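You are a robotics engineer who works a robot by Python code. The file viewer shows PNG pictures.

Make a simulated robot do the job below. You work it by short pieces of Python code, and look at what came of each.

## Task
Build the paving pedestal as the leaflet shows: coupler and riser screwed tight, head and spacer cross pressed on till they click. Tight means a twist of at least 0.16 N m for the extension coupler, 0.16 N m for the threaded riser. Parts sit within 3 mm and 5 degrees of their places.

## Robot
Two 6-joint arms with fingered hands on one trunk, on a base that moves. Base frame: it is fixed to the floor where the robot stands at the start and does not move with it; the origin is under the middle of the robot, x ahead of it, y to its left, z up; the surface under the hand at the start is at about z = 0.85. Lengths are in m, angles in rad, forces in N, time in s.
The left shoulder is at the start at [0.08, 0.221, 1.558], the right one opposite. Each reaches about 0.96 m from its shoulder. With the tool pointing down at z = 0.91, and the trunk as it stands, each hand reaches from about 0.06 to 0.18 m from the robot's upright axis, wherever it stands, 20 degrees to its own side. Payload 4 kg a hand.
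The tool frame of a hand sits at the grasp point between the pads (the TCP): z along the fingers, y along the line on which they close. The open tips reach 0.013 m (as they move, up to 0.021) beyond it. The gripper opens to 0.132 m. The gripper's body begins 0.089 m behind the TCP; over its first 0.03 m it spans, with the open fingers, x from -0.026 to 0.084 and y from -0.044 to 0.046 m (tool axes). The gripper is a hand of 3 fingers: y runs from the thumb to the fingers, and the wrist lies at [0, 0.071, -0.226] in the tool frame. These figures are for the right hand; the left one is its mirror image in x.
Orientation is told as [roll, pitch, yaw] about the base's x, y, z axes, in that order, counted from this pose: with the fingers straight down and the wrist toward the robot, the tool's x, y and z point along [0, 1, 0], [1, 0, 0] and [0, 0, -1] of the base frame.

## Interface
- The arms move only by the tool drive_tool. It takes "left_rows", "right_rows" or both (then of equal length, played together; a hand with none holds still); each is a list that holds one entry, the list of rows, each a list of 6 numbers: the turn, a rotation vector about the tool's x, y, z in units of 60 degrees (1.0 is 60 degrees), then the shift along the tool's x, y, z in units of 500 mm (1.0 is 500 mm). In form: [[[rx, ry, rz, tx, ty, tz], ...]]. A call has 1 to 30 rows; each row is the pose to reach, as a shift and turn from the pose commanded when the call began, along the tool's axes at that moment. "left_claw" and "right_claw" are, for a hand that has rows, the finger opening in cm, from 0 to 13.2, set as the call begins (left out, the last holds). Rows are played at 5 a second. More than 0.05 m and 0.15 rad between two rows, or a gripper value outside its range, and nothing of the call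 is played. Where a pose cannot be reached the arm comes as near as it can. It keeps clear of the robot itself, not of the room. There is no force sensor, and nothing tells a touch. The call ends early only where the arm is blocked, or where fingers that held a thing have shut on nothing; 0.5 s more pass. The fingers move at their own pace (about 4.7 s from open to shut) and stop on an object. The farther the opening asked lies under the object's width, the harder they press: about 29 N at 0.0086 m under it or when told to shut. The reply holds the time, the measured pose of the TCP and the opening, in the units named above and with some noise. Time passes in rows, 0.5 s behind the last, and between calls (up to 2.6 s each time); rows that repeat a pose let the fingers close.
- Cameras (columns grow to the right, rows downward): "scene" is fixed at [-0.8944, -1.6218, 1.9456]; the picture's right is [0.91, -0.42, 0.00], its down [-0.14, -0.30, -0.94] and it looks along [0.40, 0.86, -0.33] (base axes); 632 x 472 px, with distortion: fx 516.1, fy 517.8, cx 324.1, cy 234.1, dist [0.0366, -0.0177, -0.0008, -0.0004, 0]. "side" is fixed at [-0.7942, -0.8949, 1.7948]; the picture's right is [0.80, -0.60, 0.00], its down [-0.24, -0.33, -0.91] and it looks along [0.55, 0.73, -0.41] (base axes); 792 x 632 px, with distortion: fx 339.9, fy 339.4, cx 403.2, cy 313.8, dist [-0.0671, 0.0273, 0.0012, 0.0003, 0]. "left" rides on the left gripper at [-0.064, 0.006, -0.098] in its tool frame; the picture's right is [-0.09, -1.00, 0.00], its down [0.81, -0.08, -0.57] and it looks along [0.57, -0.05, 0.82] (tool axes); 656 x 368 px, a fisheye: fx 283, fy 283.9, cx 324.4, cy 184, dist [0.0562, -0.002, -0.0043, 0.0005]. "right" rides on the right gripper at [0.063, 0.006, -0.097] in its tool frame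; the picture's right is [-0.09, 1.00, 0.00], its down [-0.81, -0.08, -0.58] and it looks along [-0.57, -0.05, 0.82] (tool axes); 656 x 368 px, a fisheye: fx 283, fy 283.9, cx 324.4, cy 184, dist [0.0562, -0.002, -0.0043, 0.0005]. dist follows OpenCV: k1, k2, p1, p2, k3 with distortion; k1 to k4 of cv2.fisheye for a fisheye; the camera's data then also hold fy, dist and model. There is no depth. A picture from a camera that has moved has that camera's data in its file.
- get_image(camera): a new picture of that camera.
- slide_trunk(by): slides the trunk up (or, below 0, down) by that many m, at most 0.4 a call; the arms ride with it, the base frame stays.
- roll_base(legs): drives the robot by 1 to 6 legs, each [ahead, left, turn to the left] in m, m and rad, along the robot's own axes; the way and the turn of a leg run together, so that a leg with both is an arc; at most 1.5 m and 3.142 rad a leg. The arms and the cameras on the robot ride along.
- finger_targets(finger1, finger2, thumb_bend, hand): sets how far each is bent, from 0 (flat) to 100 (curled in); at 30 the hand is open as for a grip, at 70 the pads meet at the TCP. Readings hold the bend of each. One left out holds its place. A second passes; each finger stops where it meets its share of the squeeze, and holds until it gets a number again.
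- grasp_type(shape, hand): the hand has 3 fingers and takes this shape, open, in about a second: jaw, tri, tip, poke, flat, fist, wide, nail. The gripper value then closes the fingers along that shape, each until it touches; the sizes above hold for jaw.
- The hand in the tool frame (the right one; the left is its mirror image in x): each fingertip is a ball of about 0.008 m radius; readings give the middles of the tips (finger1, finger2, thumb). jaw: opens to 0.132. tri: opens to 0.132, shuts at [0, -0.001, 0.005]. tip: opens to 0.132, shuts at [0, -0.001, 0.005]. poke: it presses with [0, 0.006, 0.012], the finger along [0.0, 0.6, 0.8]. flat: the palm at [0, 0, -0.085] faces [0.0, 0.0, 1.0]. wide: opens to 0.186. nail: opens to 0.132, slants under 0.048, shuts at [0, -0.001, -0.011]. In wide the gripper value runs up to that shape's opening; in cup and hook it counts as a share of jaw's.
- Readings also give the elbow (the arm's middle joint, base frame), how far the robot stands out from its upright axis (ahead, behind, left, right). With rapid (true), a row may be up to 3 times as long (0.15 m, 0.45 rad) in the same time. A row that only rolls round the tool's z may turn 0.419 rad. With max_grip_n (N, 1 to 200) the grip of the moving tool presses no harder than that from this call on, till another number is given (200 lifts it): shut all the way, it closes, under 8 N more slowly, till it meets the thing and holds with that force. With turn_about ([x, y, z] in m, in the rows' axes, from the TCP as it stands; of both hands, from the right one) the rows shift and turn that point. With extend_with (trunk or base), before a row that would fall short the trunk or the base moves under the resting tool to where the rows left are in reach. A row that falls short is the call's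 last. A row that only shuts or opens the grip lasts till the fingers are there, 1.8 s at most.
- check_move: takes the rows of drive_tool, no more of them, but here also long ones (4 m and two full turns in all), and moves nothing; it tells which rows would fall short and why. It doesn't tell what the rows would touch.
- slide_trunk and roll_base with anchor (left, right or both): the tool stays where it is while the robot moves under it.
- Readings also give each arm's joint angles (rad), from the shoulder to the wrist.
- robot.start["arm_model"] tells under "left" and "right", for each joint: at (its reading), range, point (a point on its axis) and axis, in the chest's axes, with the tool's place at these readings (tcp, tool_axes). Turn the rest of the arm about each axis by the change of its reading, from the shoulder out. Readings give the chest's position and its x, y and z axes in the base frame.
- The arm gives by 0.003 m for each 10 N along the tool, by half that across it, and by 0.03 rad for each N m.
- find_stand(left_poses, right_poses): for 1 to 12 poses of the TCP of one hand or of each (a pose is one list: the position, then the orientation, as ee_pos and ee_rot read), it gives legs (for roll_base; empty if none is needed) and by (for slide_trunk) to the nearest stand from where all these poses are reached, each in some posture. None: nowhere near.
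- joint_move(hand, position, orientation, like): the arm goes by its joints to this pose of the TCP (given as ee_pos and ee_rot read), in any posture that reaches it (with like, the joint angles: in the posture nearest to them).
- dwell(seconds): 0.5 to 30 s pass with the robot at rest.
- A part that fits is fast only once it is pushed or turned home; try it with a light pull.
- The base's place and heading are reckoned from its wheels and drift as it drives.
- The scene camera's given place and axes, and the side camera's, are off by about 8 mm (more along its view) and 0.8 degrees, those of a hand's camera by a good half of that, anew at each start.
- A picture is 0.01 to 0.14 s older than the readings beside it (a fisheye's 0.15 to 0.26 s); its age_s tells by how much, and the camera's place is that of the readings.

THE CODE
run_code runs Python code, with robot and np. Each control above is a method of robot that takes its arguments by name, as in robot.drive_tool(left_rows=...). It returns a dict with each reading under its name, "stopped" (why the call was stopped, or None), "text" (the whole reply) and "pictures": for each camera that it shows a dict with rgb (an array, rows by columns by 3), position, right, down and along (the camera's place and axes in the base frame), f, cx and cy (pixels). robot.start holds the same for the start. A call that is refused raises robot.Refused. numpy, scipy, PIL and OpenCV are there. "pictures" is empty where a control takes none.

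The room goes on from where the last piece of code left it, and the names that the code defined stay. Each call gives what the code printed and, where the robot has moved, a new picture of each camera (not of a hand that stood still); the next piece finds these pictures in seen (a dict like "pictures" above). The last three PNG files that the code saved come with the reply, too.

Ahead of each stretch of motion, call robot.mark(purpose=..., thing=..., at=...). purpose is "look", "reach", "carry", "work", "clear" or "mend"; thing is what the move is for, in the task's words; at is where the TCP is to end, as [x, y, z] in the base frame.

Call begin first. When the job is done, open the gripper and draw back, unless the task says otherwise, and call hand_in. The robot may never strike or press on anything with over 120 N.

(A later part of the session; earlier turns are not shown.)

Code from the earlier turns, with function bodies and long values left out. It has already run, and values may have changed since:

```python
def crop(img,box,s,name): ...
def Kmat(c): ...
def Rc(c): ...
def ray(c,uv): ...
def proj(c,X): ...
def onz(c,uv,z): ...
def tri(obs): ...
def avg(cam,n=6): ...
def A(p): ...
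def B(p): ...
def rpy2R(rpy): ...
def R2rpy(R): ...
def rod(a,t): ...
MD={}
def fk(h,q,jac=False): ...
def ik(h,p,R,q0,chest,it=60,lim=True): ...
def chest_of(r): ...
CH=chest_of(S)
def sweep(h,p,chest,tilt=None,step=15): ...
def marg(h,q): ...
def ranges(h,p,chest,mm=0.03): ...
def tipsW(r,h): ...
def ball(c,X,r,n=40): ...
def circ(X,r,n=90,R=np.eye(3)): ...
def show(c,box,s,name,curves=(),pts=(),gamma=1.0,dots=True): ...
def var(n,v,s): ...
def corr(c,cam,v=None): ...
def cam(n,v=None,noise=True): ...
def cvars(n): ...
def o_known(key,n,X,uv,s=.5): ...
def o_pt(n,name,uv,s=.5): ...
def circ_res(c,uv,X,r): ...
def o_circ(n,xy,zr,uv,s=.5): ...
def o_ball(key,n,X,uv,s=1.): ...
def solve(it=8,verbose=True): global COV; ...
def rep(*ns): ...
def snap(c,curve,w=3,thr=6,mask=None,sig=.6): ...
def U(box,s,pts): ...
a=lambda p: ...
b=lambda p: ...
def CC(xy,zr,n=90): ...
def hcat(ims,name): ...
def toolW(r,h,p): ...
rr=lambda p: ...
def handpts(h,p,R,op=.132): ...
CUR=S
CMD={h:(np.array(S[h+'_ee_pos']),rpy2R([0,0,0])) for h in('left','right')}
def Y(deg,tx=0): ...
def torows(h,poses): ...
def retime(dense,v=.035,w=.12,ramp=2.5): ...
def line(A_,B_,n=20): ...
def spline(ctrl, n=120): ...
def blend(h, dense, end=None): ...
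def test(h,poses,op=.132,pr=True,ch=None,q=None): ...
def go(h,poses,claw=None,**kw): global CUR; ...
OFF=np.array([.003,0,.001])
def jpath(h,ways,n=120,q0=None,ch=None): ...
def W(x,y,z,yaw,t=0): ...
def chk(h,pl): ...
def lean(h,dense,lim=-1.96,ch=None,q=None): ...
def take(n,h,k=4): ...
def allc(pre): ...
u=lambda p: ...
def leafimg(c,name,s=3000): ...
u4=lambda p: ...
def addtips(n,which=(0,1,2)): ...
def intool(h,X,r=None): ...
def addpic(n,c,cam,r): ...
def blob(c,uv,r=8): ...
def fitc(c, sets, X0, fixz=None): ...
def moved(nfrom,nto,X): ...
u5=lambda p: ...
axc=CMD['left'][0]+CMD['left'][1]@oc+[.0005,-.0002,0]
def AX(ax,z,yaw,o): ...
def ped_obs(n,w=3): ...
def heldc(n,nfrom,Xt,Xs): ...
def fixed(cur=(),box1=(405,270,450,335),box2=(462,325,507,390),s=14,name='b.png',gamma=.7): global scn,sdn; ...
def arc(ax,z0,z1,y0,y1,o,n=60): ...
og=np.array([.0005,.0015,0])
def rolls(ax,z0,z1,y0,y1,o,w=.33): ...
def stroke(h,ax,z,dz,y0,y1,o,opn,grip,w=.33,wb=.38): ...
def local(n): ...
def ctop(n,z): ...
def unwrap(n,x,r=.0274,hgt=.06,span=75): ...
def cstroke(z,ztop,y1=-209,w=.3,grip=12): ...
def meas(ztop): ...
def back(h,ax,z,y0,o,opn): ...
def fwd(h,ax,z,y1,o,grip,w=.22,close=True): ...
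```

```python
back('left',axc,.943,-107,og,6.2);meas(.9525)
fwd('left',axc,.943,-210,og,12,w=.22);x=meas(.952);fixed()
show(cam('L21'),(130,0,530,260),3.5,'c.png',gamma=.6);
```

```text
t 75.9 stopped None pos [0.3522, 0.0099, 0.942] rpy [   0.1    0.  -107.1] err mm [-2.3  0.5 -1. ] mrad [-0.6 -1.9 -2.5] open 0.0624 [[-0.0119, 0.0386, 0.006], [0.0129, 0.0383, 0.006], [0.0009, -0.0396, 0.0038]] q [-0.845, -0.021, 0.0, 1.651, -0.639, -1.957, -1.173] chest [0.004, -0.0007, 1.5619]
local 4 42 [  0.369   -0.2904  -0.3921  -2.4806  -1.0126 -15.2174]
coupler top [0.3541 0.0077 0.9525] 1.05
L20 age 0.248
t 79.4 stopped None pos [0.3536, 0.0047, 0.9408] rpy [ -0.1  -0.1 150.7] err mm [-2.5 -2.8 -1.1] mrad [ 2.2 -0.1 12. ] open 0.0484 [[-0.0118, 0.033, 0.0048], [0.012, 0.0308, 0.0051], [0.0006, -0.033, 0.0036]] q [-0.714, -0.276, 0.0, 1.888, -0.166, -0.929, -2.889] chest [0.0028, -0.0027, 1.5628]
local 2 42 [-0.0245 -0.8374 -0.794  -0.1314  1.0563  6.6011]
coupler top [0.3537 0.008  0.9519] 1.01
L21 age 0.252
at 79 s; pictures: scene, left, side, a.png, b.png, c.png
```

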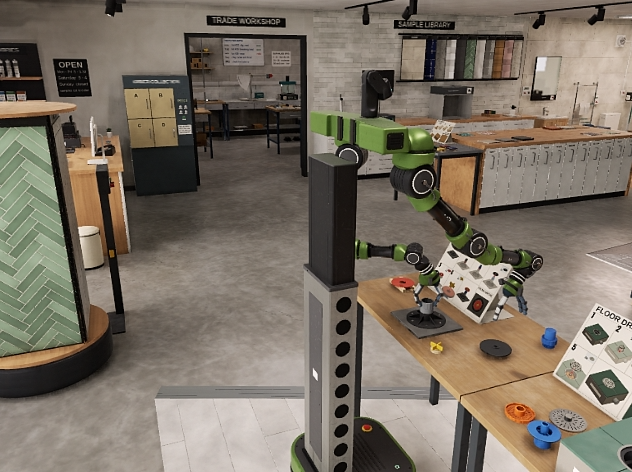

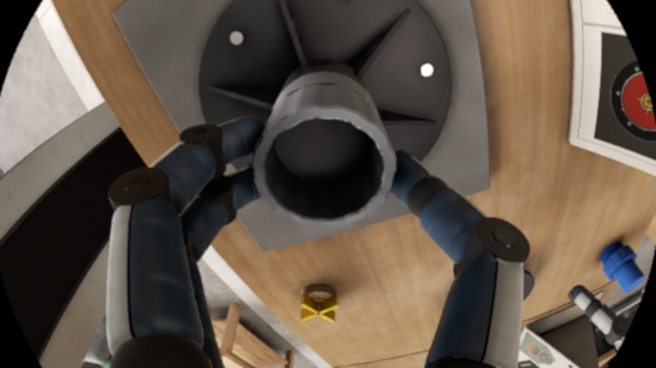

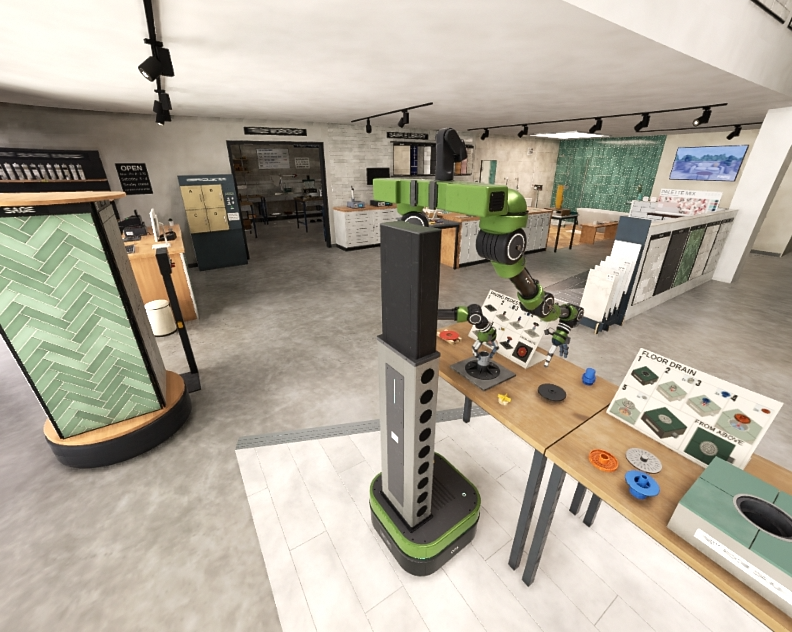

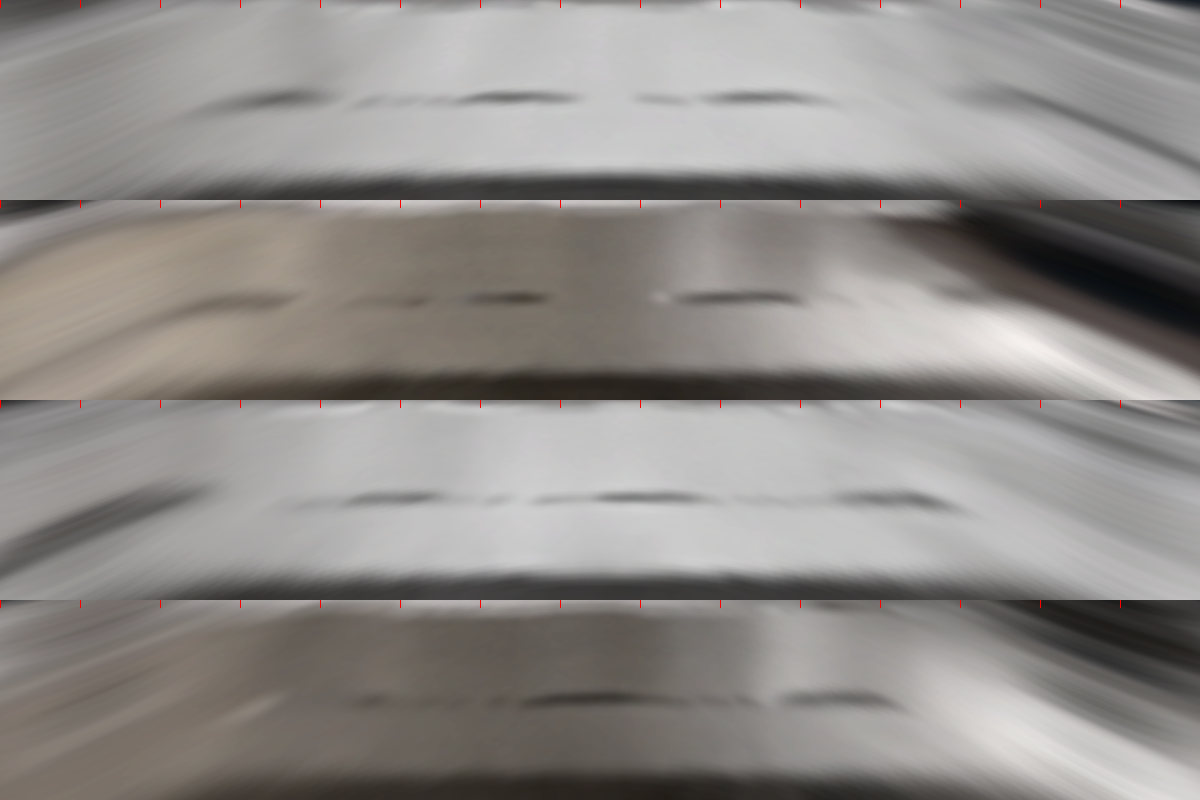

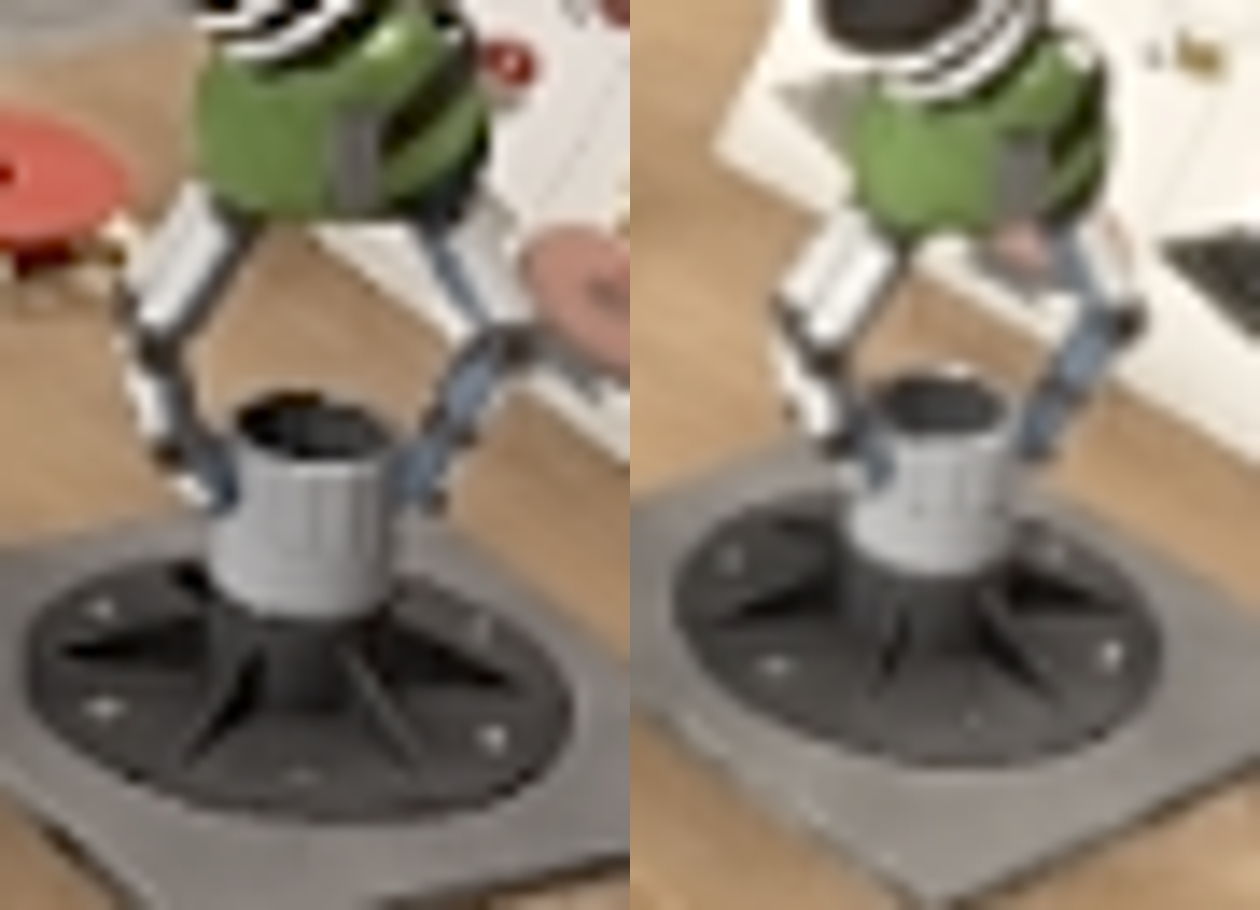

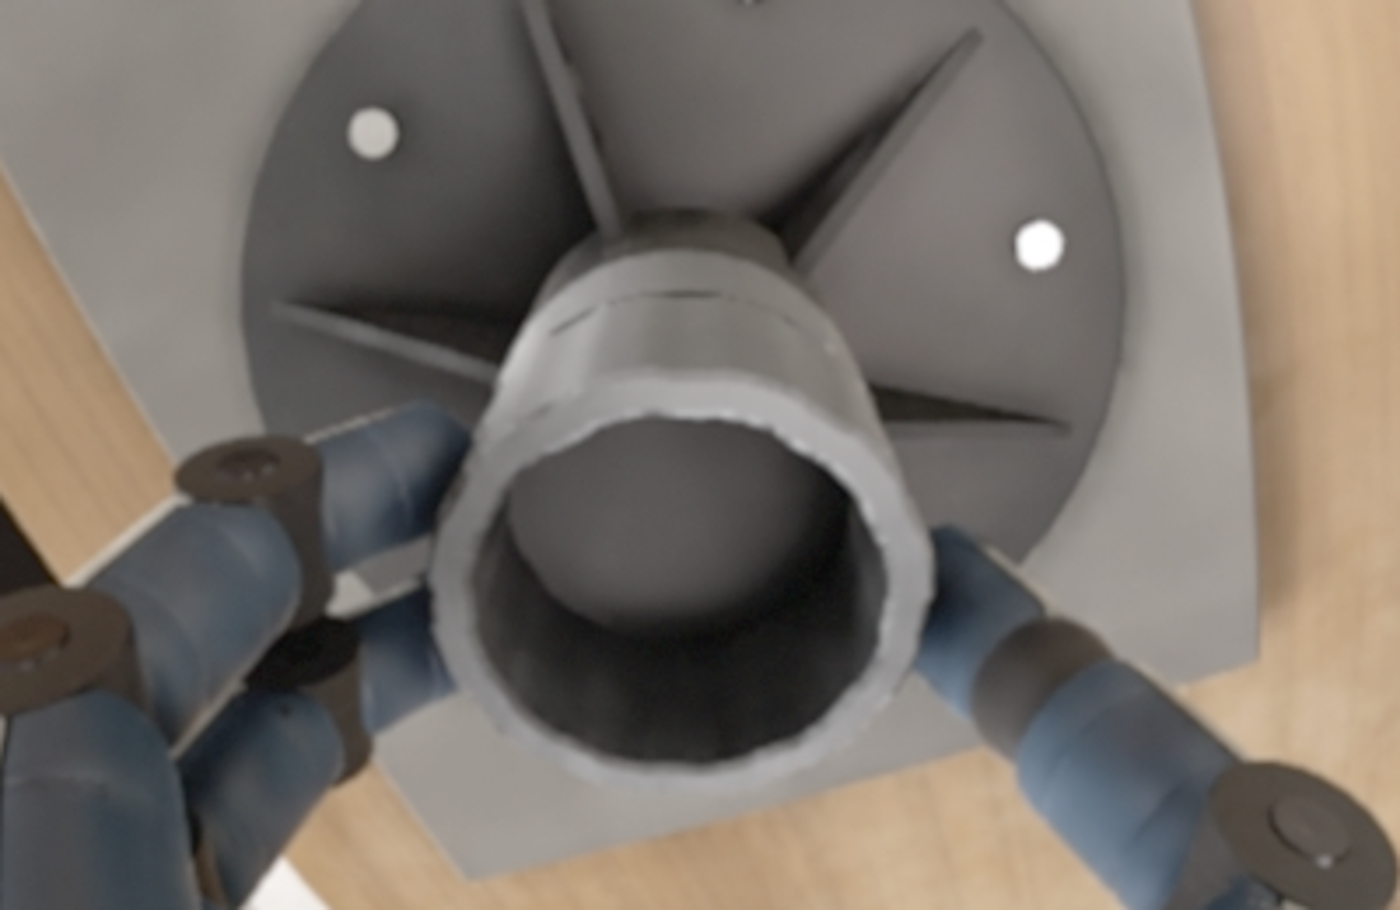

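```python
print(CUR['robot x, y, heading'],CUR['right_ee_pos'],CUR['right_ee_rot'],CUR['trunk travel left (down, up)'])
c=cam('L1');rl=onz(c,u4([(845,605),(848,648),(1395,472),(1395,517),(877,782),(885,815),(1367,660),(1365,697)]),.8655);print(rl)
print('rail dir',np.degrees(np.arctan2(*(rl[2]-rl[0])[1::-1])),np.degrees(np.arctan2(*(rl[7]-rl[5])[1::-1])))
def ranges2(h,p,chest,tilt=0,mm=.03,y0=None):
    y0=y0 if y0 is not None else(90 if h=='left' else -90);ok=[]
    q00=MD[h]['at'].copy();q00[3]=1.2
    for y in np.linspace(0,y0,8):q00,e=ik(h,np.array(p)-OFF,Y(y,tilt),q00,chest,lim=False);q00[3]=max(q00[3],.3)
    for sg in(1,-1):
        q=q00.copy()
        for a_ in range(0,361,3):
            q[3]=max(q[3],.2);q,e=ik(h,np.array(p)-OFF,Y(y0+sg*a_,tilt),q,chest,lim=False,it=25)
            if e<1e-3 and marg(h,q)>mm and q[3]>.25:ok.append(y0+sg*a_)
    segs=[]
    for a_ in sorted(set(ok)):
        if segs and a_-segs[-1][1]==3:segs[-1][1]=a_
        else:segs.append([a_,a_])
    return segs
for up in(0,.025):
  for t in(0,-6,-10,-15,-20,-24):print(up,t,ranges2('right',[.354,.008,.975],(CH[0]+[0,0,up],CH[1]),t),ranges2('right',[.354,.008,1.0],(CH[0]+[0,0,up],CH[1]),t))
for up in(0,-.04,-.08,-.12,-.16,-.2):print('riser',up,ranges2('right',[.6855,-.3594,.882],(CH[0]+[0,0,up],CH[1])),ranges2('right',[.6855,-.3594,.91],(CH[0]+[0,0,up],CH[1])),ranges2('right',[.6855,-.3594,.96],(CH[0]+[0,0,up],CH[1])))
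print('red',ranges2('left',[.463,.362,.872],CH),ranges2('left',[.463,.362,.95],CH),ranges2('left',[.354,.008,1.04],CH))
print('head',ranges2('right',[.457,-.306,.872],CH),ranges2('right',[.354,.008,1.05],CH))
print('cross',ranges2('right',[.253,-.206,.872],CH))
```

```text
[0.0012, -0.0023, -0.002] [0.599, -0.2219, 0.9439] [-0.001, 0.003, -0.002] [-0.811, 0.029]
[[0.4236 0.2957 0.8655]
 [0.4362 0.2937 0.8655]
 [0.4297 0.4335 0.8655]
 [0.4433 0.4345 0.8655]
 [0.483  0.2919 0.8655]
 [0.4964 0.2917 0.8655]
 [0.4893 0.4302 0.8655]
 [0.5036 0.4311 0.8655]]
rail dir 87.44422891844359 87.0456538319965
0 0 [[-132, -36], [117, 213]] [[-132, -42], [123, 210]]
0 -6 [[-132, -30], [111, 210]] [[-129, -39], [117, 210]]
0 -10 [[-129, -27], [108, 210]] [[-129, -36], [114, 210]]
0 -15 [[-129, -21], [102, 210]] [[-129, -30], [111, 210]]
0 -20 [[-129, -9], [90, 210]] [[-129, -24], [105, 207]]
0 -24 [[-129, 3], [78, 207]] [[-129, -15], [96, 207]]
0.025 0 [[-132, -30], [111, 213]] [[-132, -36], [117, 213]]
0.025 -6 [[-132, -24], [105, 210]] [[-132, -30], [111, 210]]
0.025 -10 [[-129, -18], [99, 210]] [[-129, -27], [108, 210]]
0.025 -15 [[-129, -9], [90, 210]] [[-129, -21], [102, 210]]
0.025 -20 [[-129, 6], [75, 210]] [[-129, -9], [90, 210]]
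0.025 -24 [[-129, 207]] [[-129, 3], [78, 207]]
riser 0 [[-186, -159]] [] []
riser -0.04 [[105, 159]] [] [[-183, -90], [66, 159]]
riser -0.08 [] [[-186, -96], [69, 159]] [[-183, -72], [48, 159]]
riser -0.12 [[-183, -90]] [[-183, -75]] [[-183, -54], [27, 156]]
riser -0.16 [[-183, -72]] [[-183, -60], [33, 156]] [[-183, -84], [57, 156]]
riser -0.2 [[-183, -54], [27, 156]] [[-183, -81]] [[-183, -93], [69, 156]]
red [[-153, -12], [51, 192]] [[-153, -45], [87, 192]] [[-210, -129], [51, 132]]
head [[-186, -51], [24, 159]] [[-129, -51], [132, 210]]
cross [[-171, -42], [51, 180]]
at 79 s; pictures: none, as the robot has not moved
```

```python
p0=CMD['left'][0]
pl=retime(blend('left',spline([[*p0,-210,0],[p0[0],p0[1]+.002,1.01,-206,0],[.42,.24,1.0,-166,0],[.464,.363,.975,-151,0],[.464,.363,.94,-151,0]])),.04,.13,ramp=3)
pl=[(p0+[0,0,.001],CMD['left'][1])]+pl
test('left',pl);chk('left',pl)
pr=retime(lean('right',blend('right',spline([[.6,-.22,.9434,0,0],[.585,-.27,.965,45,-6],[.63,-.33,.975,105,-2],[.6855,-.3594,.965,150,0]]))),.04,.14)
test('right',pr);chk('right',pr)
test('right',[W(.6855,-.3594,z,150) for z in(.94,.91,.9,.885)],q=test('right',pr,pr=False))
```

```text
[0.356 0.007 0.943] [  0.   0. 150.] [-0.69 -0.28  0.    1.9  -0.13 -0.93 -2.94] e0.0000 m0.06 leaf0.149 zmin0.930
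[0.356 0.009 0.955] [  0.   0. 151.] [-0.69 -0.28  0.    1.94 -0.14 -0.97 -2.92] e0.0000 m0.08 leaf0.154 zmin0.942
[0.359 0.02  0.978] [  0.   0. 154.] [-0.66 -0.29  0.    2.01 -0.15 -1.04 -2.9 ] e0.0000 m0.10 leaf0.161 zmin0.965
[0.368 0.052 0.998] [  0.   0. 161.] [-0.58 -0.32  0.    2.09 -0.17 -1.09 -2.88] e0.0000 m0.13 leaf0.163 zmin0.985
[0.378 0.089 1.005] [  0.   0. 168.] [-0.46 -0.33  0.    2.12 -0.18 -1.11 -2.87] e0.0000 m0.13 leaf0.158 zmin0.992
[0.388 0.126 1.005] [  0.   0. 174.] [-0.34 -0.34  0.    2.13 -0.17 -1.11 -2.88] e0.0000 m0.13 leaf0.150 zmin0.992
[0.399 0.163 1.003] [   0.    0. -179.] [-0.22 -0.34  0.    2.12 -0.16 -1.1  -2.89] e0.0000 m0.11 leaf0.143 zmin0.990
[0.41  0.201 1.   ] [   0.    0. -173.] [-0.1  -0.32  0.    2.1  -0.15 -1.1  -2.9 ] e0.0000 m0.10 leaf0.135 zmin0.987
[0.421 0.238 0.997] [   0.    0. -167.] [ 0.02 -0.29  0.    2.07 -0.15 -1.09 -2.92] e0.0000 m0.09 leaf0.128 zmin0.984
[0.433 0.274 0.992] [   0.    0. -162.] [ 0.12 -0.25  0.    2.02 -0.14 -1.08 -2.93] e0.0000 m0.07 leaf0.120 zmin0.979
[0.445 0.311 0.985] [   0.    0. -157.] [ 0.22 -0.2   0.    1.95 -0.13 -1.07 -2.94] e0.0000 m0.06 leaf0.112 zmin0.972
[0.457 0.345 0.972] [   0.    0. -153.] [ 0.29 -0.15  0.    1.86 -0.13 -1.03 -2.94] e0.0000 m0.06 leaf0.115 zmin0.959
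[0.463 0.361 0.953] [   0.    0. -151.] [ 0.33 -0.12  0.    1.78 -0.13 -0.98 -2.93] e0.0000 m0.07 leaf0.118 zmin0.940
[0.464 0.363 0.94 ] [   0.    0. -151.] [ 0.33 -0.11  0.    1.74 -0.14 -0.94 -2.93] e0.0000 m0.08 leaf0.115 zmin0.927
every row is in reach
left fingertips at the last pose, as now bent (base frame): [[0.427, 0.356, 0.935], [0.441, 0.337, 0.935], [0.491, 0.378, 0.936]]
[ 0.6   -0.221  0.944] [-0. -3.  1.] [-0.01  0.62  0.    0.74 -0.01 -2.01 -0.01] e0.0032 m0.00 leaf0.041 zmin0.926
[ 0.599 -0.223  0.945] [-0. -9.  3.] [-0.01  0.51  0.    0.95 -0.04 -2.01 -0.05] e0.0008 m0.00 leaf0.055 zmin0.919
[ 0.598 -0.228  0.947] [ -2. -14.   9.] [-0.01  0.42  0.    1.11 -0.1  -1.97 -0.15] e0.0000 m0.03 leaf0.072 zmin0.914
[ 0.596 -0.236  0.95 ] [ -3. -15.  17.] [-0.01  0.4   0.    1.15 -0.18 -1.96 -0.3 ] e0.0000 m0.04 leaf0.076 zmin0.917
[ 0.595 -0.244  0.953] [ -4. -13.  25.] [-0.01  0.41  0.    1.15 -0.26 -1.96 -0.45] e0.0000 m0.05 leaf0.077 zmin0.922
[ 0.594 -0.252  0.956] [ -4. -10.  32.] [-0.    0.43  0.    1.12 -0.34 -1.96 -0.6 ] e0.0000 m0.05 leaf0.079 zmin0.929
[ 0.594 -0.261  0.959] [-2. -6. 39.] [ 0.    0.47  0.    1.06 -0.41 -1.96 -0.74] e0.0000 m0.05 leaf0.084 zmin0.937
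[ 0.595 -0.27   0.962] [-0. -4. 46.] [ 0.01  0.5   0.    1.02 -0.47 -1.94 -0.89] e0.0000 m0.07 leaf0.089 zmin0.943
[ 0.597 -0.278  0.965] [ 0. -4. 54.] [ 0.02  0.48  0.    1.05 -0.52 -1.88 -1.03] e0.0000 m0.12 leaf0.089 zmin0.946
[ 0.6   -0.286  0.967] [-0. -4. 61.] [ 0.03  0.47  0.    1.08 -0.57 -1.82 -1.17] e0.0000 m0.19 leaf0.092 zmin0.948
[ 0.604 -0.294  0.969] [-0. -4. 69.] [ 0.04  0.46  0.    1.1  -0.6  -1.75 -1.3 ] e0.0000 m0.26 leaf0.098 zmin0.950
[ 0.609 -0.302  0.97 ] [-0. -4. 77.] [ 0.04  0.46  0.    1.11 -0.62 -1.67 -1.42] e0.0000 m0.34 leaf0.105 zmin0.952
[ 0.616 -0.31   0.971] [-0. -3. 85.] [ 0.05  0.45  0.    1.11 -0.64 -1.59 -1.54] e0.0000 m0.42 leaf0.114 zmin0.953
[ 0.623 -0.317  0.972] [-0. -3. 93.] [ 0.06  0.45  0.    1.12 -0.65 -1.5  -1.66] e0.0000 m0.51 leaf0.123 zmin0.955
[ 0.63  -0.324  0.972] [ -0.  -2. 101.] [ 0.07  0.45  0.    1.12 -0.64 -1.41 -1.78] e0.0000 m0.60 leaf0.128 zmin0.955
[ 0.638 -0.33   0.971] [ -0.  -2. 109.] [ 0.09  0.45  0.    1.11 -0.62 -1.31 -1.9 ] e0.0000 m0.69 leaf0.134 zmin0.955
[ 0.647 -0.336  0.971] [ -0.  -2. 117.] [ 0.1   0.45  0.    1.11 -0.59 -1.22 -2.03] e0.0000 m0.79 leaf0.142 zmin0.955
[ 0.656 -0.342  0.97 ] [ -0.  -1. 125.] [ 0.12  0.46  0.    1.1  -0.55 -1.13 -2.16] e0.0000 m0.84 leaf0.151 zmin0.955
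[ 0.665 -0.348  0.968] [ -0.  -1. 133.] [ 0.14  0.47  0.    1.08 -0.49 -1.04 -2.31] e0.0000 m0.69 leaf0.162 zmin0.954
[ 0.674 -0.353  0.967] [ -0.  -0. 141.] [ 0.16  0.48  0.    1.05 -0.41 -0.95 -2.47] e0.0000 m0.53 leaf0.173 zmin0.953
[ 0.682 -0.357  0.966] [ -0.  -0. 147.] [ 0.17  0.49  0.    1.02 -0.33 -0.89 -2.61] e0.0000 m0.39 leaf0.182 zmin0.952
[ 0.686 -0.359  0.965] [  0.   0. 150.] [ 0.18  0.5   0.    1.01 -0.29 -0.86 -2.69] e0.0000 m0.32 leaf0.186 zmin0.952
right hand would fall short: row 2, 3 (row 2: joint 5 at its end (1 is at the shoulder); short by 0.005 m and 0.14 rad; another posture of the arm reaches the last pose; with extend_with the robot looks for a place from which the rows are in reach)
right fingertips at the last pose, as now bent (base frame): [[0.614, -0.334, 0.96], [0.626, -0.313, 0.96], [0.749, -0.398, 0.961]]
[ 0.686 -0.359  0.94 ] [  0.   0. 150.] [ 0.18  0.52  0.    0.9  -0.31 -0.78 -2.65] e0.0000 m0.35 leaf0.188 zmin0.927
[ 0.686 -0.359  0.91 ] [  0.   0. 150.] [ 0.18  0.57  0.    0.73 -0.36 -0.66 -2.59] e0.0000 m0.41 leaf0.190 zmin0.897
[ 0.686 -0.359  0.9  ] [  0.   0. 150.] [ 0.18  0.59  0.    0.66 -0.38 -0.62 -2.56] e0.0000 m0.44 leaf0.192 zmin0.887
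[ 0.686 -0.359  0.885] [  0.   0. 150.] [ 0.18  0.64  0.    0.52 -0.44 -0.53 -2.49] e0.0000 m0.49 leaf0.193 zmin0.872
at 79 s; pictures: scene, side
```

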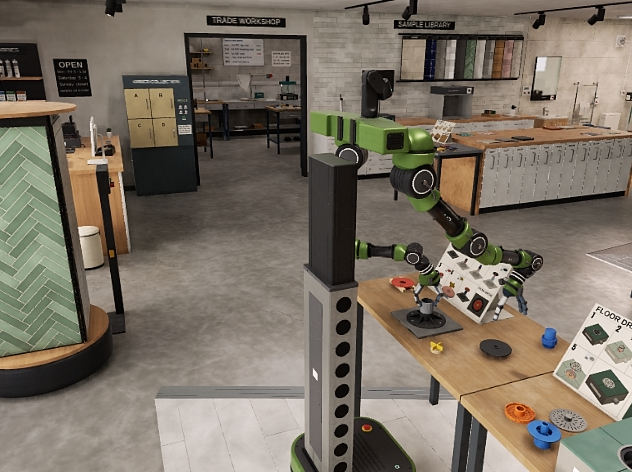

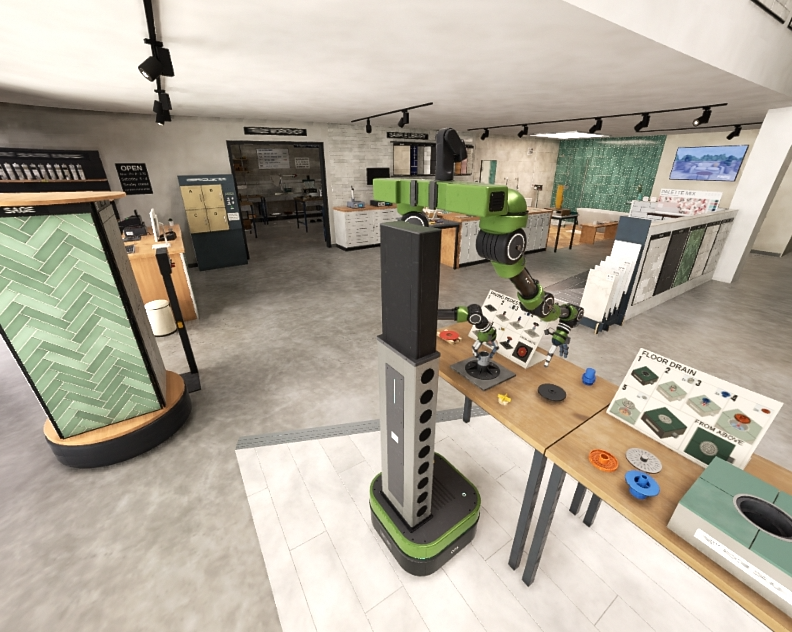

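```python
robot.mark(purpose='clear',thing='extension coupler',at=[.464,.363,.94])
go('left',[(p0+[0,0,.0005],CMD['left'][1]),(p0+[0,0,.003],CMD['left'][1])]+pl[1:],claw=13.2)
take('L22','left')
pr=retime(jpath('right',[W(.615,-.30,.98,75),W(.6855,-.3594,.96,150)]),.04,.14)
test('right',pr);chk('right',pr)
show(cam('L22'),(0,0,656,368),2.4,'a.png',allc(['red']));fixed()
```

```text
t 84.1 stopped None pos [0.4623, 0.3627, 0.9404] rpy [   0.2   -0.2 -150.7] err mm [-1.7 -0.3  0.4] mrad [-5.   0.7  5.5] open 0.1316 [[-0.0118, 0.0735, 0.0052], [0.0119, 0.0739, 0.0059], [-0.0007, -0.0762, 0.0035]] q [0.328, -0.122, 0.0, 1.749, -0.14, -0.941, -2.915] chest [0.0044, -0.0006, 1.5615]
[ 0.604 -0.222  0.943] [ 0. -1.  3.] [-0.    0.68  0.    0.64 -0.03 -2.   -0.05] e0.0000 m0.01 leaf0.038 zmin0.928
[ 0.611 -0.225  0.943] [ 1. -4.  9.] [-0.    0.66  0.    0.68 -0.08 -1.97 -0.17] e0.0000 m0.04 leaf0.045 zmin0.925
[ 0.62  -0.229  0.943] [ 2. -6. 16.] [ 0.    0.65  0.    0.72 -0.14 -1.94 -0.31] e0.0000 m0.07 leaf0.055 zmin0.921
[ 0.626 -0.232  0.944] [ 2. -9. 24.] [ 0.01  0.63  0.    0.76 -0.2  -1.9  -0.45] e0.0000 m0.11 leaf0.067 zmin0.919
[ 0.631 -0.235  0.946] [  2. -11.  31.] [ 0.01  0.61  0.    0.79 -0.25 -1.86 -0.59] e0.0000 m0.15 leaf0.065 zmin0.918
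[ 0.635 -0.238  0.947] [  2. -12.  39.] [ 0.02  0.6   0.    0.83 -0.29 -1.82 -0.73] e0.0000 m0.19 leaf0.064 zmin0.917
[ 0.638 -0.242  0.949] [  2. -14.  47.] [ 0.02  0.58  0.    0.86 -0.33 -1.77 -0.87] e0.0000 m0.24 leaf0.065 zmin0.917
[ 0.64  -0.246  0.951] [  2. -15.  55.] [ 0.03  0.57  0.    0.89 -0.36 -1.72 -1.01] e0.0000 m0.29 leaf0.070 zmin0.917
[ 0.641 -0.25   0.952] [  1. -15.  63.] [ 0.04  0.56  0.    0.91 -0.38 -1.67 -1.15] e0.0000 m0.34 leaf0.070 zmin0.918
[ 0.642 -0.255  0.953] [  1. -16.  71.] [ 0.05  0.55  0.    0.93 -0.4  -1.61 -1.28] e0.0000 m0.40 leaf0.067 zmin0.919
[ 0.642 -0.261  0.954] [  0. -16.  79.] [ 0.06  0.54  0.    0.95 -0.42 -1.55 -1.42] e0.0000 m0.45 leaf0.068 zmin0.920
[ 0.643 -0.268  0.955] [ -0. -16.  87.] [ 0.07  0.53  0.    0.97 -0.43 -1.49 -1.55] e0.0000 m0.52 leaf0.073 zmin0.921
[ 0.643 -0.276  0.956] [ -1. -15.  95.] [ 0.08  0.52  0.    0.98 -0.43 -1.43 -1.69] e0.0000 m0.58 leaf0.083 zmin0.922
[ 0.645 -0.284  0.956] [ -1. -14. 103.] [ 0.09  0.51  0.    0.99 -0.43 -1.36 -1.82] e0.0000 m0.65 leaf0.091 zmin0.924
[ 0.647 -0.294  0.956] [ -2. -13. 111.] [ 0.1   0.51  0.    1.   -0.42 -1.29 -1.96] e0.0000 m0.72 leaf0.100 zmin0.925
[ 0.651 -0.305  0.957] [ -2. -11. 119.] [ 0.12  0.5   0.    1.01 -0.41 -1.21 -2.09] e0.0000 m0.79 leaf0.111 zmin0.928
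[ 0.656 -0.316  0.957] [ -2.  -9. 127.] [ 0.13  0.5   0.    1.01 -0.39 -1.14 -2.23] e0.0000 m0.77 leaf0.126 zmin0.930
[ 0.663 -0.329  0.957] [ -2.  -7. 134.] [ 0.15  0.5   0.    1.01 -0.37 -1.05 -2.37] e0.0000 m0.63 leaf0.143 zmin0.934
[ 0.672 -0.342  0.958] [ -1.  -4. 142.] [ 0.16  0.5   0.    1.01 -0.34 -0.96 -2.51] e0.0000 m0.49 leaf0.163 zmin0.939
[ 0.681 -0.353  0.959] [ -0.  -1. 147.] [ 0.18  0.5   0.    1.   -0.31 -0.89 -2.63] e0.0000 m0.37 leaf0.179 zmin0.944
[ 0.686 -0.359  0.96 ] [  0.   0. 150.] [ 0.19  0.5   0.    1.   -0.29 -0.85 -2.69] e0.0000 m0.32 leaf0.186 zmin0.947
every row is in reach
right fingertips at the last pose, as now bent (base frame): [[0.614, -0.334, 0.955], [0.626, -0.313, 0.955], [0.749, -0.398, 0.956]]
at 84 s; pictures: scene, left, side, a.png, b.png
```

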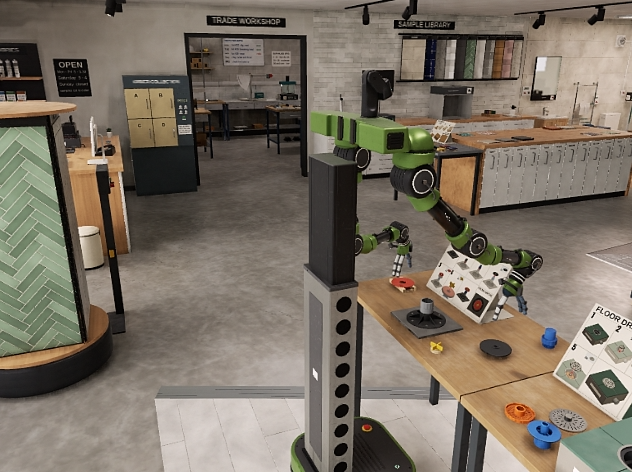

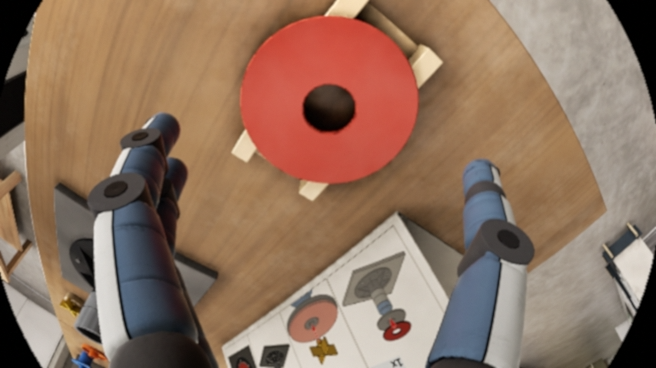

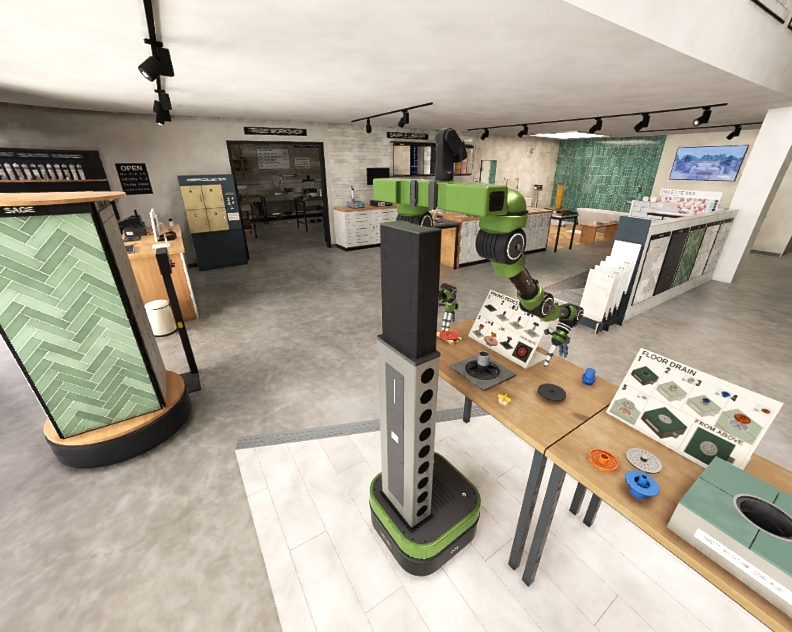

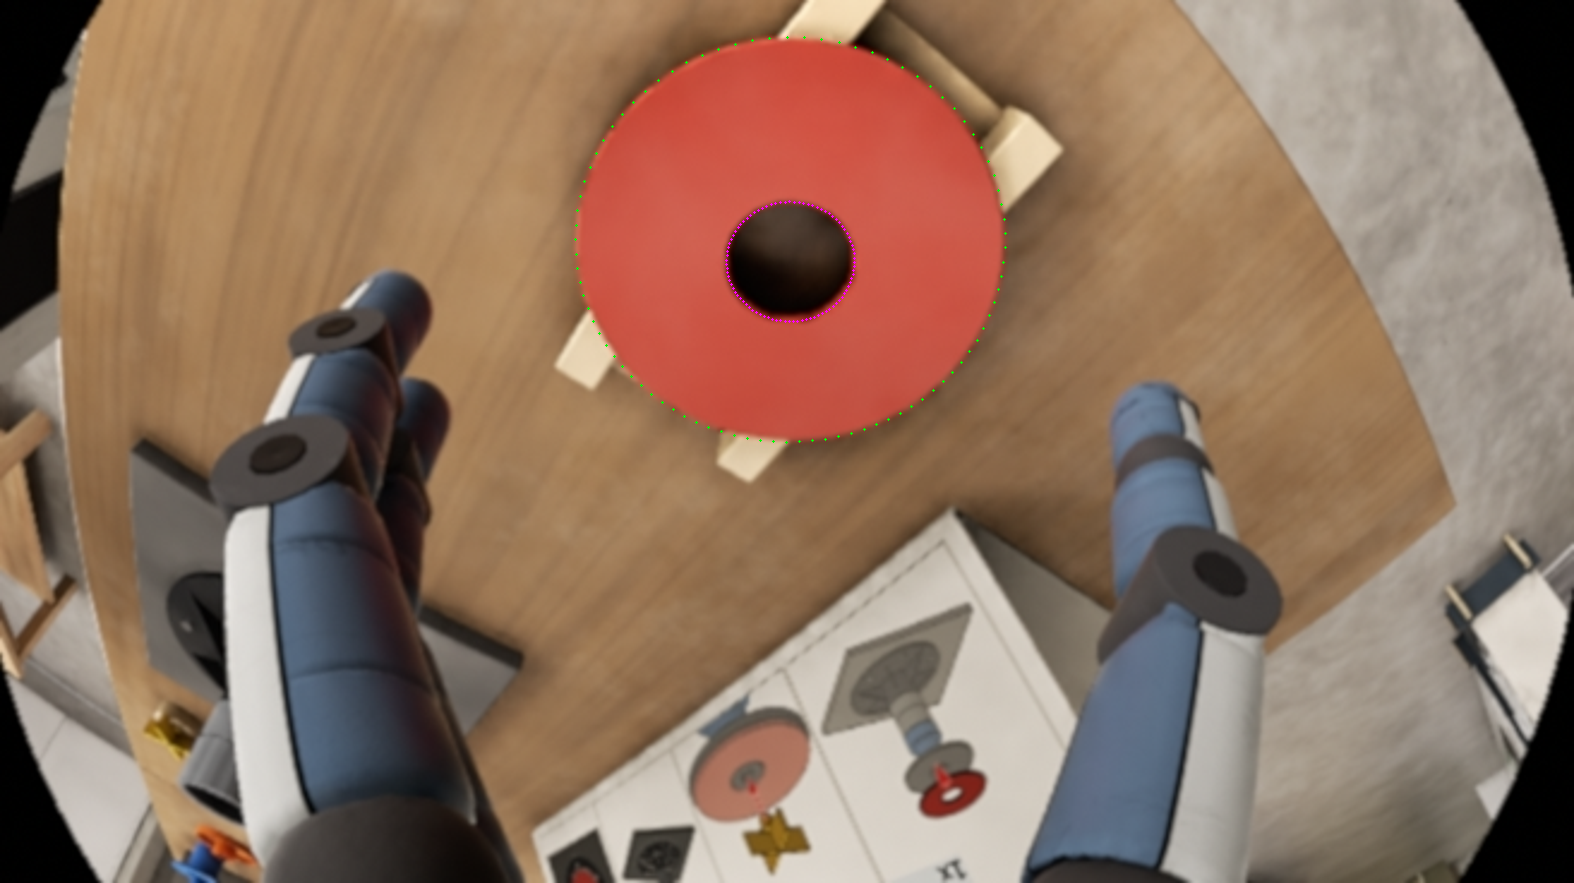

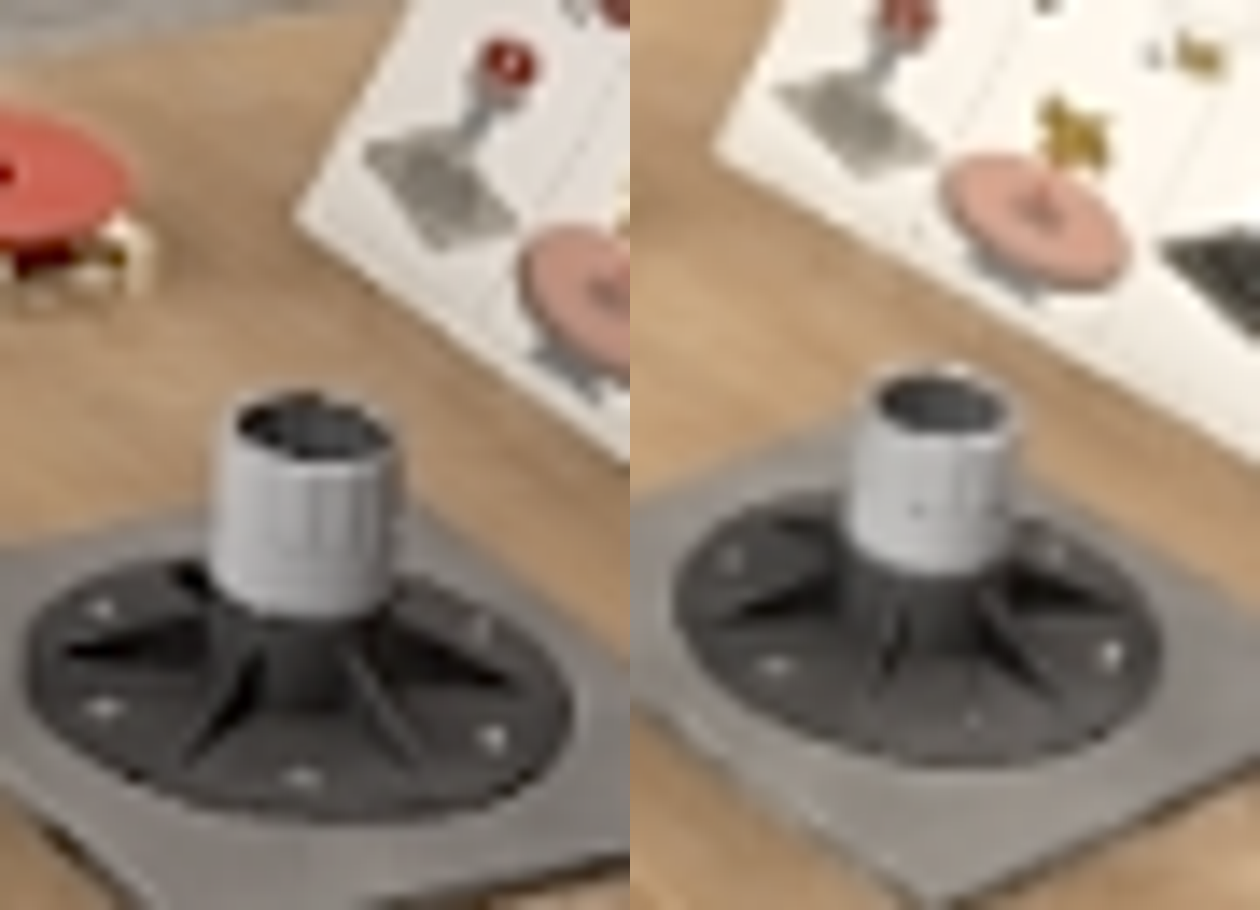

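```python
pr=retime(jpath('right',[W(.625,-.31,1.025,88),W(.6855,-.3594,.962,150)]),.04,.14)
test('right',pr,.085)
d=[np.linalg.norm(p+np.array([[0,-.05,.005],[.012,.05,.005],[-.012,.05,.005]])@R.T-[.6855,-.3594,.915],axis=1).min() for p,R in pr];print(np.round(d,3))
t=robot.check_move(right_rows=[torows('right',pr)])['text'];print(t)
if t.startswith('every') and min(d)>.045:
    robot.mark(purpose='reach',thing='threaded riser',at=[.6855,-.3594,.882])
    go('right',pr,claw=7.6)
    take('R1','right');show(cam('R1'),(0,0,656,368),2.4,'a.png',allc(['ris','head','ped']))
```

```text
[ 0.605 -0.221  0.944] [ 1. -1.  3.] [-0.    0.68  0.    0.64 -0.02 -2.   -0.05] e0.0000 m0.01 leaf0.038 zmin0.930
[ 0.615 -0.223  0.946] [ 2. -4.  8.] [ 0.    0.67  0.    0.68 -0.07 -1.97 -0.17] e0.0000 m0.03 leaf0.044 zmin0.929
[ 0.625 -0.226  0.949] [ 3. -7. 16.] [ 0.    0.65  0.    0.73 -0.12 -1.94 -0.31] e0.0000 m0.06 leaf0.054 zmin0.929
[ 0.633 -0.228  0.953] [  3. -10.  23.] [ 0.01  0.63  0.    0.78 -0.17 -1.91 -0.45] e0.0000 m0.10 leaf0.065 zmin0.930
[ 0.64  -0.231  0.957] [  3. -12.  31.] [ 0.01  0.61  0.    0.82 -0.22 -1.87 -0.59] e0.0000 m0.14 leaf0.077 zmin0.931
[ 0.645 -0.234  0.961] [  2. -14.  38.] [ 0.02  0.6   0.    0.87 -0.27 -1.83 -0.73] e0.0000 m0.17 leaf0.075 zmin0.934
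[ 0.648 -0.237  0.964] [  2. -16.  46.] [ 0.02  0.58  0.    0.9  -0.3  -1.79 -0.87] e0.0000 m0.22 leaf0.077 zmin0.936
[ 0.65  -0.241  0.968] [  1. -16.  55.] [ 0.03  0.57  0.    0.94 -0.34 -1.74 -1.01] e0.0000 m0.26 leaf0.081 zmin0.939
[ 0.651 -0.246  0.971] [ -0. -17.  63.] [ 0.04  0.56  0.    0.97 -0.37 -1.7  -1.15] e0.0000 m0.31 leaf0.080 zmin0.942
[ 0.651 -0.252  0.974] [ -1. -17.  71.] [ 0.05  0.54  0.    1.   -0.39 -1.65 -1.29] e0.0000 m0.36 leaf0.081 zmin0.944
[ 0.651 -0.259  0.976] [ -2. -16.  79.] [ 0.05  0.53  0.    1.02 -0.41 -1.59 -1.42] e0.0000 m0.42 leaf0.086 zmin0.947
[ 0.651 -0.267  0.977] [ -2. -15.  87.] [ 0.06  0.52  0.    1.04 -0.43 -1.53 -1.56] e0.0000 m0.47 leaf0.094 zmin0.949
[ 0.651 -0.276  0.978] [ -2. -14.  95.] [ 0.07  0.52  0.    1.06 -0.44 -1.47 -1.69] e0.0000 m0.54 leaf0.105 zmin0.951
[ 0.651 -0.285  0.978] [ -2. -13. 103.] [ 0.09  0.51  0.    1.07 -0.44 -1.41 -1.83] e0.0000 m0.60 leaf0.114 zmin0.952
[ 0.652 -0.296  0.977] [ -2. -12. 111.] [ 0.1   0.5   0.    1.07 -0.44 -1.34 -1.96] e0.0000 m0.67 leaf0.122 zmin0.953
[ 0.655 -0.307  0.976] [ -2. -10. 118.] [ 0.11  0.5   0.    1.07 -0.43 -1.26 -2.1 ] e0.0000 m0.75 leaf0.134 zmin0.953
[ 0.659 -0.319  0.974] [ -2.  -8. 126.] [ 0.13  0.49  0.    1.07 -0.41 -1.18 -2.23] e0.0000 m0.77 leaf0.147 zmin0.953
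[ 0.664 -0.331  0.971] [ -1.  -6. 134.] [ 0.14  0.49  0.    1.06 -0.39 -1.09 -2.37] e0.0000 m0.63 leaf0.163 zmin0.952
[ 0.672 -0.344  0.967] [ -1.  -4. 141.] [ 0.16  0.49  0.    1.04 -0.35 -0.99 -2.51] e0.0000 m0.49 leaf0.179 zmin0.951
[ 0.681 -0.354  0.964] [ -0.  -1. 147.] [ 0.18  0.5   0.    1.02 -0.31 -0.9  -2.63] e0.0000 m0.37 leaf0.191 zmin0.950
[ 0.686 -0.359  0.962] [ -0.   0. 150.] [ 0.19  0.5   0.    1.01 -0.29 -0.86 -2.69] e0.0000 m0.31 leaf0.197 zmin0.949
[0.134 0.136 0.141 0.146 0.139 0.127 0.117 0.107 0.098 0.089 0.081 0.073
 0.066 0.059 0.053 0.049 0.047 0.048 0.053 0.061 0.065]
every row is in reach
right fingertips at the last pose, as now bent (base frame): [[0.614, -0.334, 0.957], [0.626, -0.313, 0.957], [0.749, -0.398, 0.958]]
t 89.2 stopped None pos [0.6843, -0.3603, 0.9623] rpy [  0.1   0.2 150.1] err mm [-1.2 -0.9  0.3] mrad [-3.2 -1.6  1. ] open 0.0762 [[0.0121, 0.045, 0.0064], [-0.0122, 0.0455, 0.006], [-0.0002, -0.0465, 0.0038]] q [0.188, 0.492, 0.0, 1.014, -0.286, -0.85, -2.693] chest [0.0043, -0.001, 1.5615]
at 89 s; pictures: scene, right, side, a.png
```

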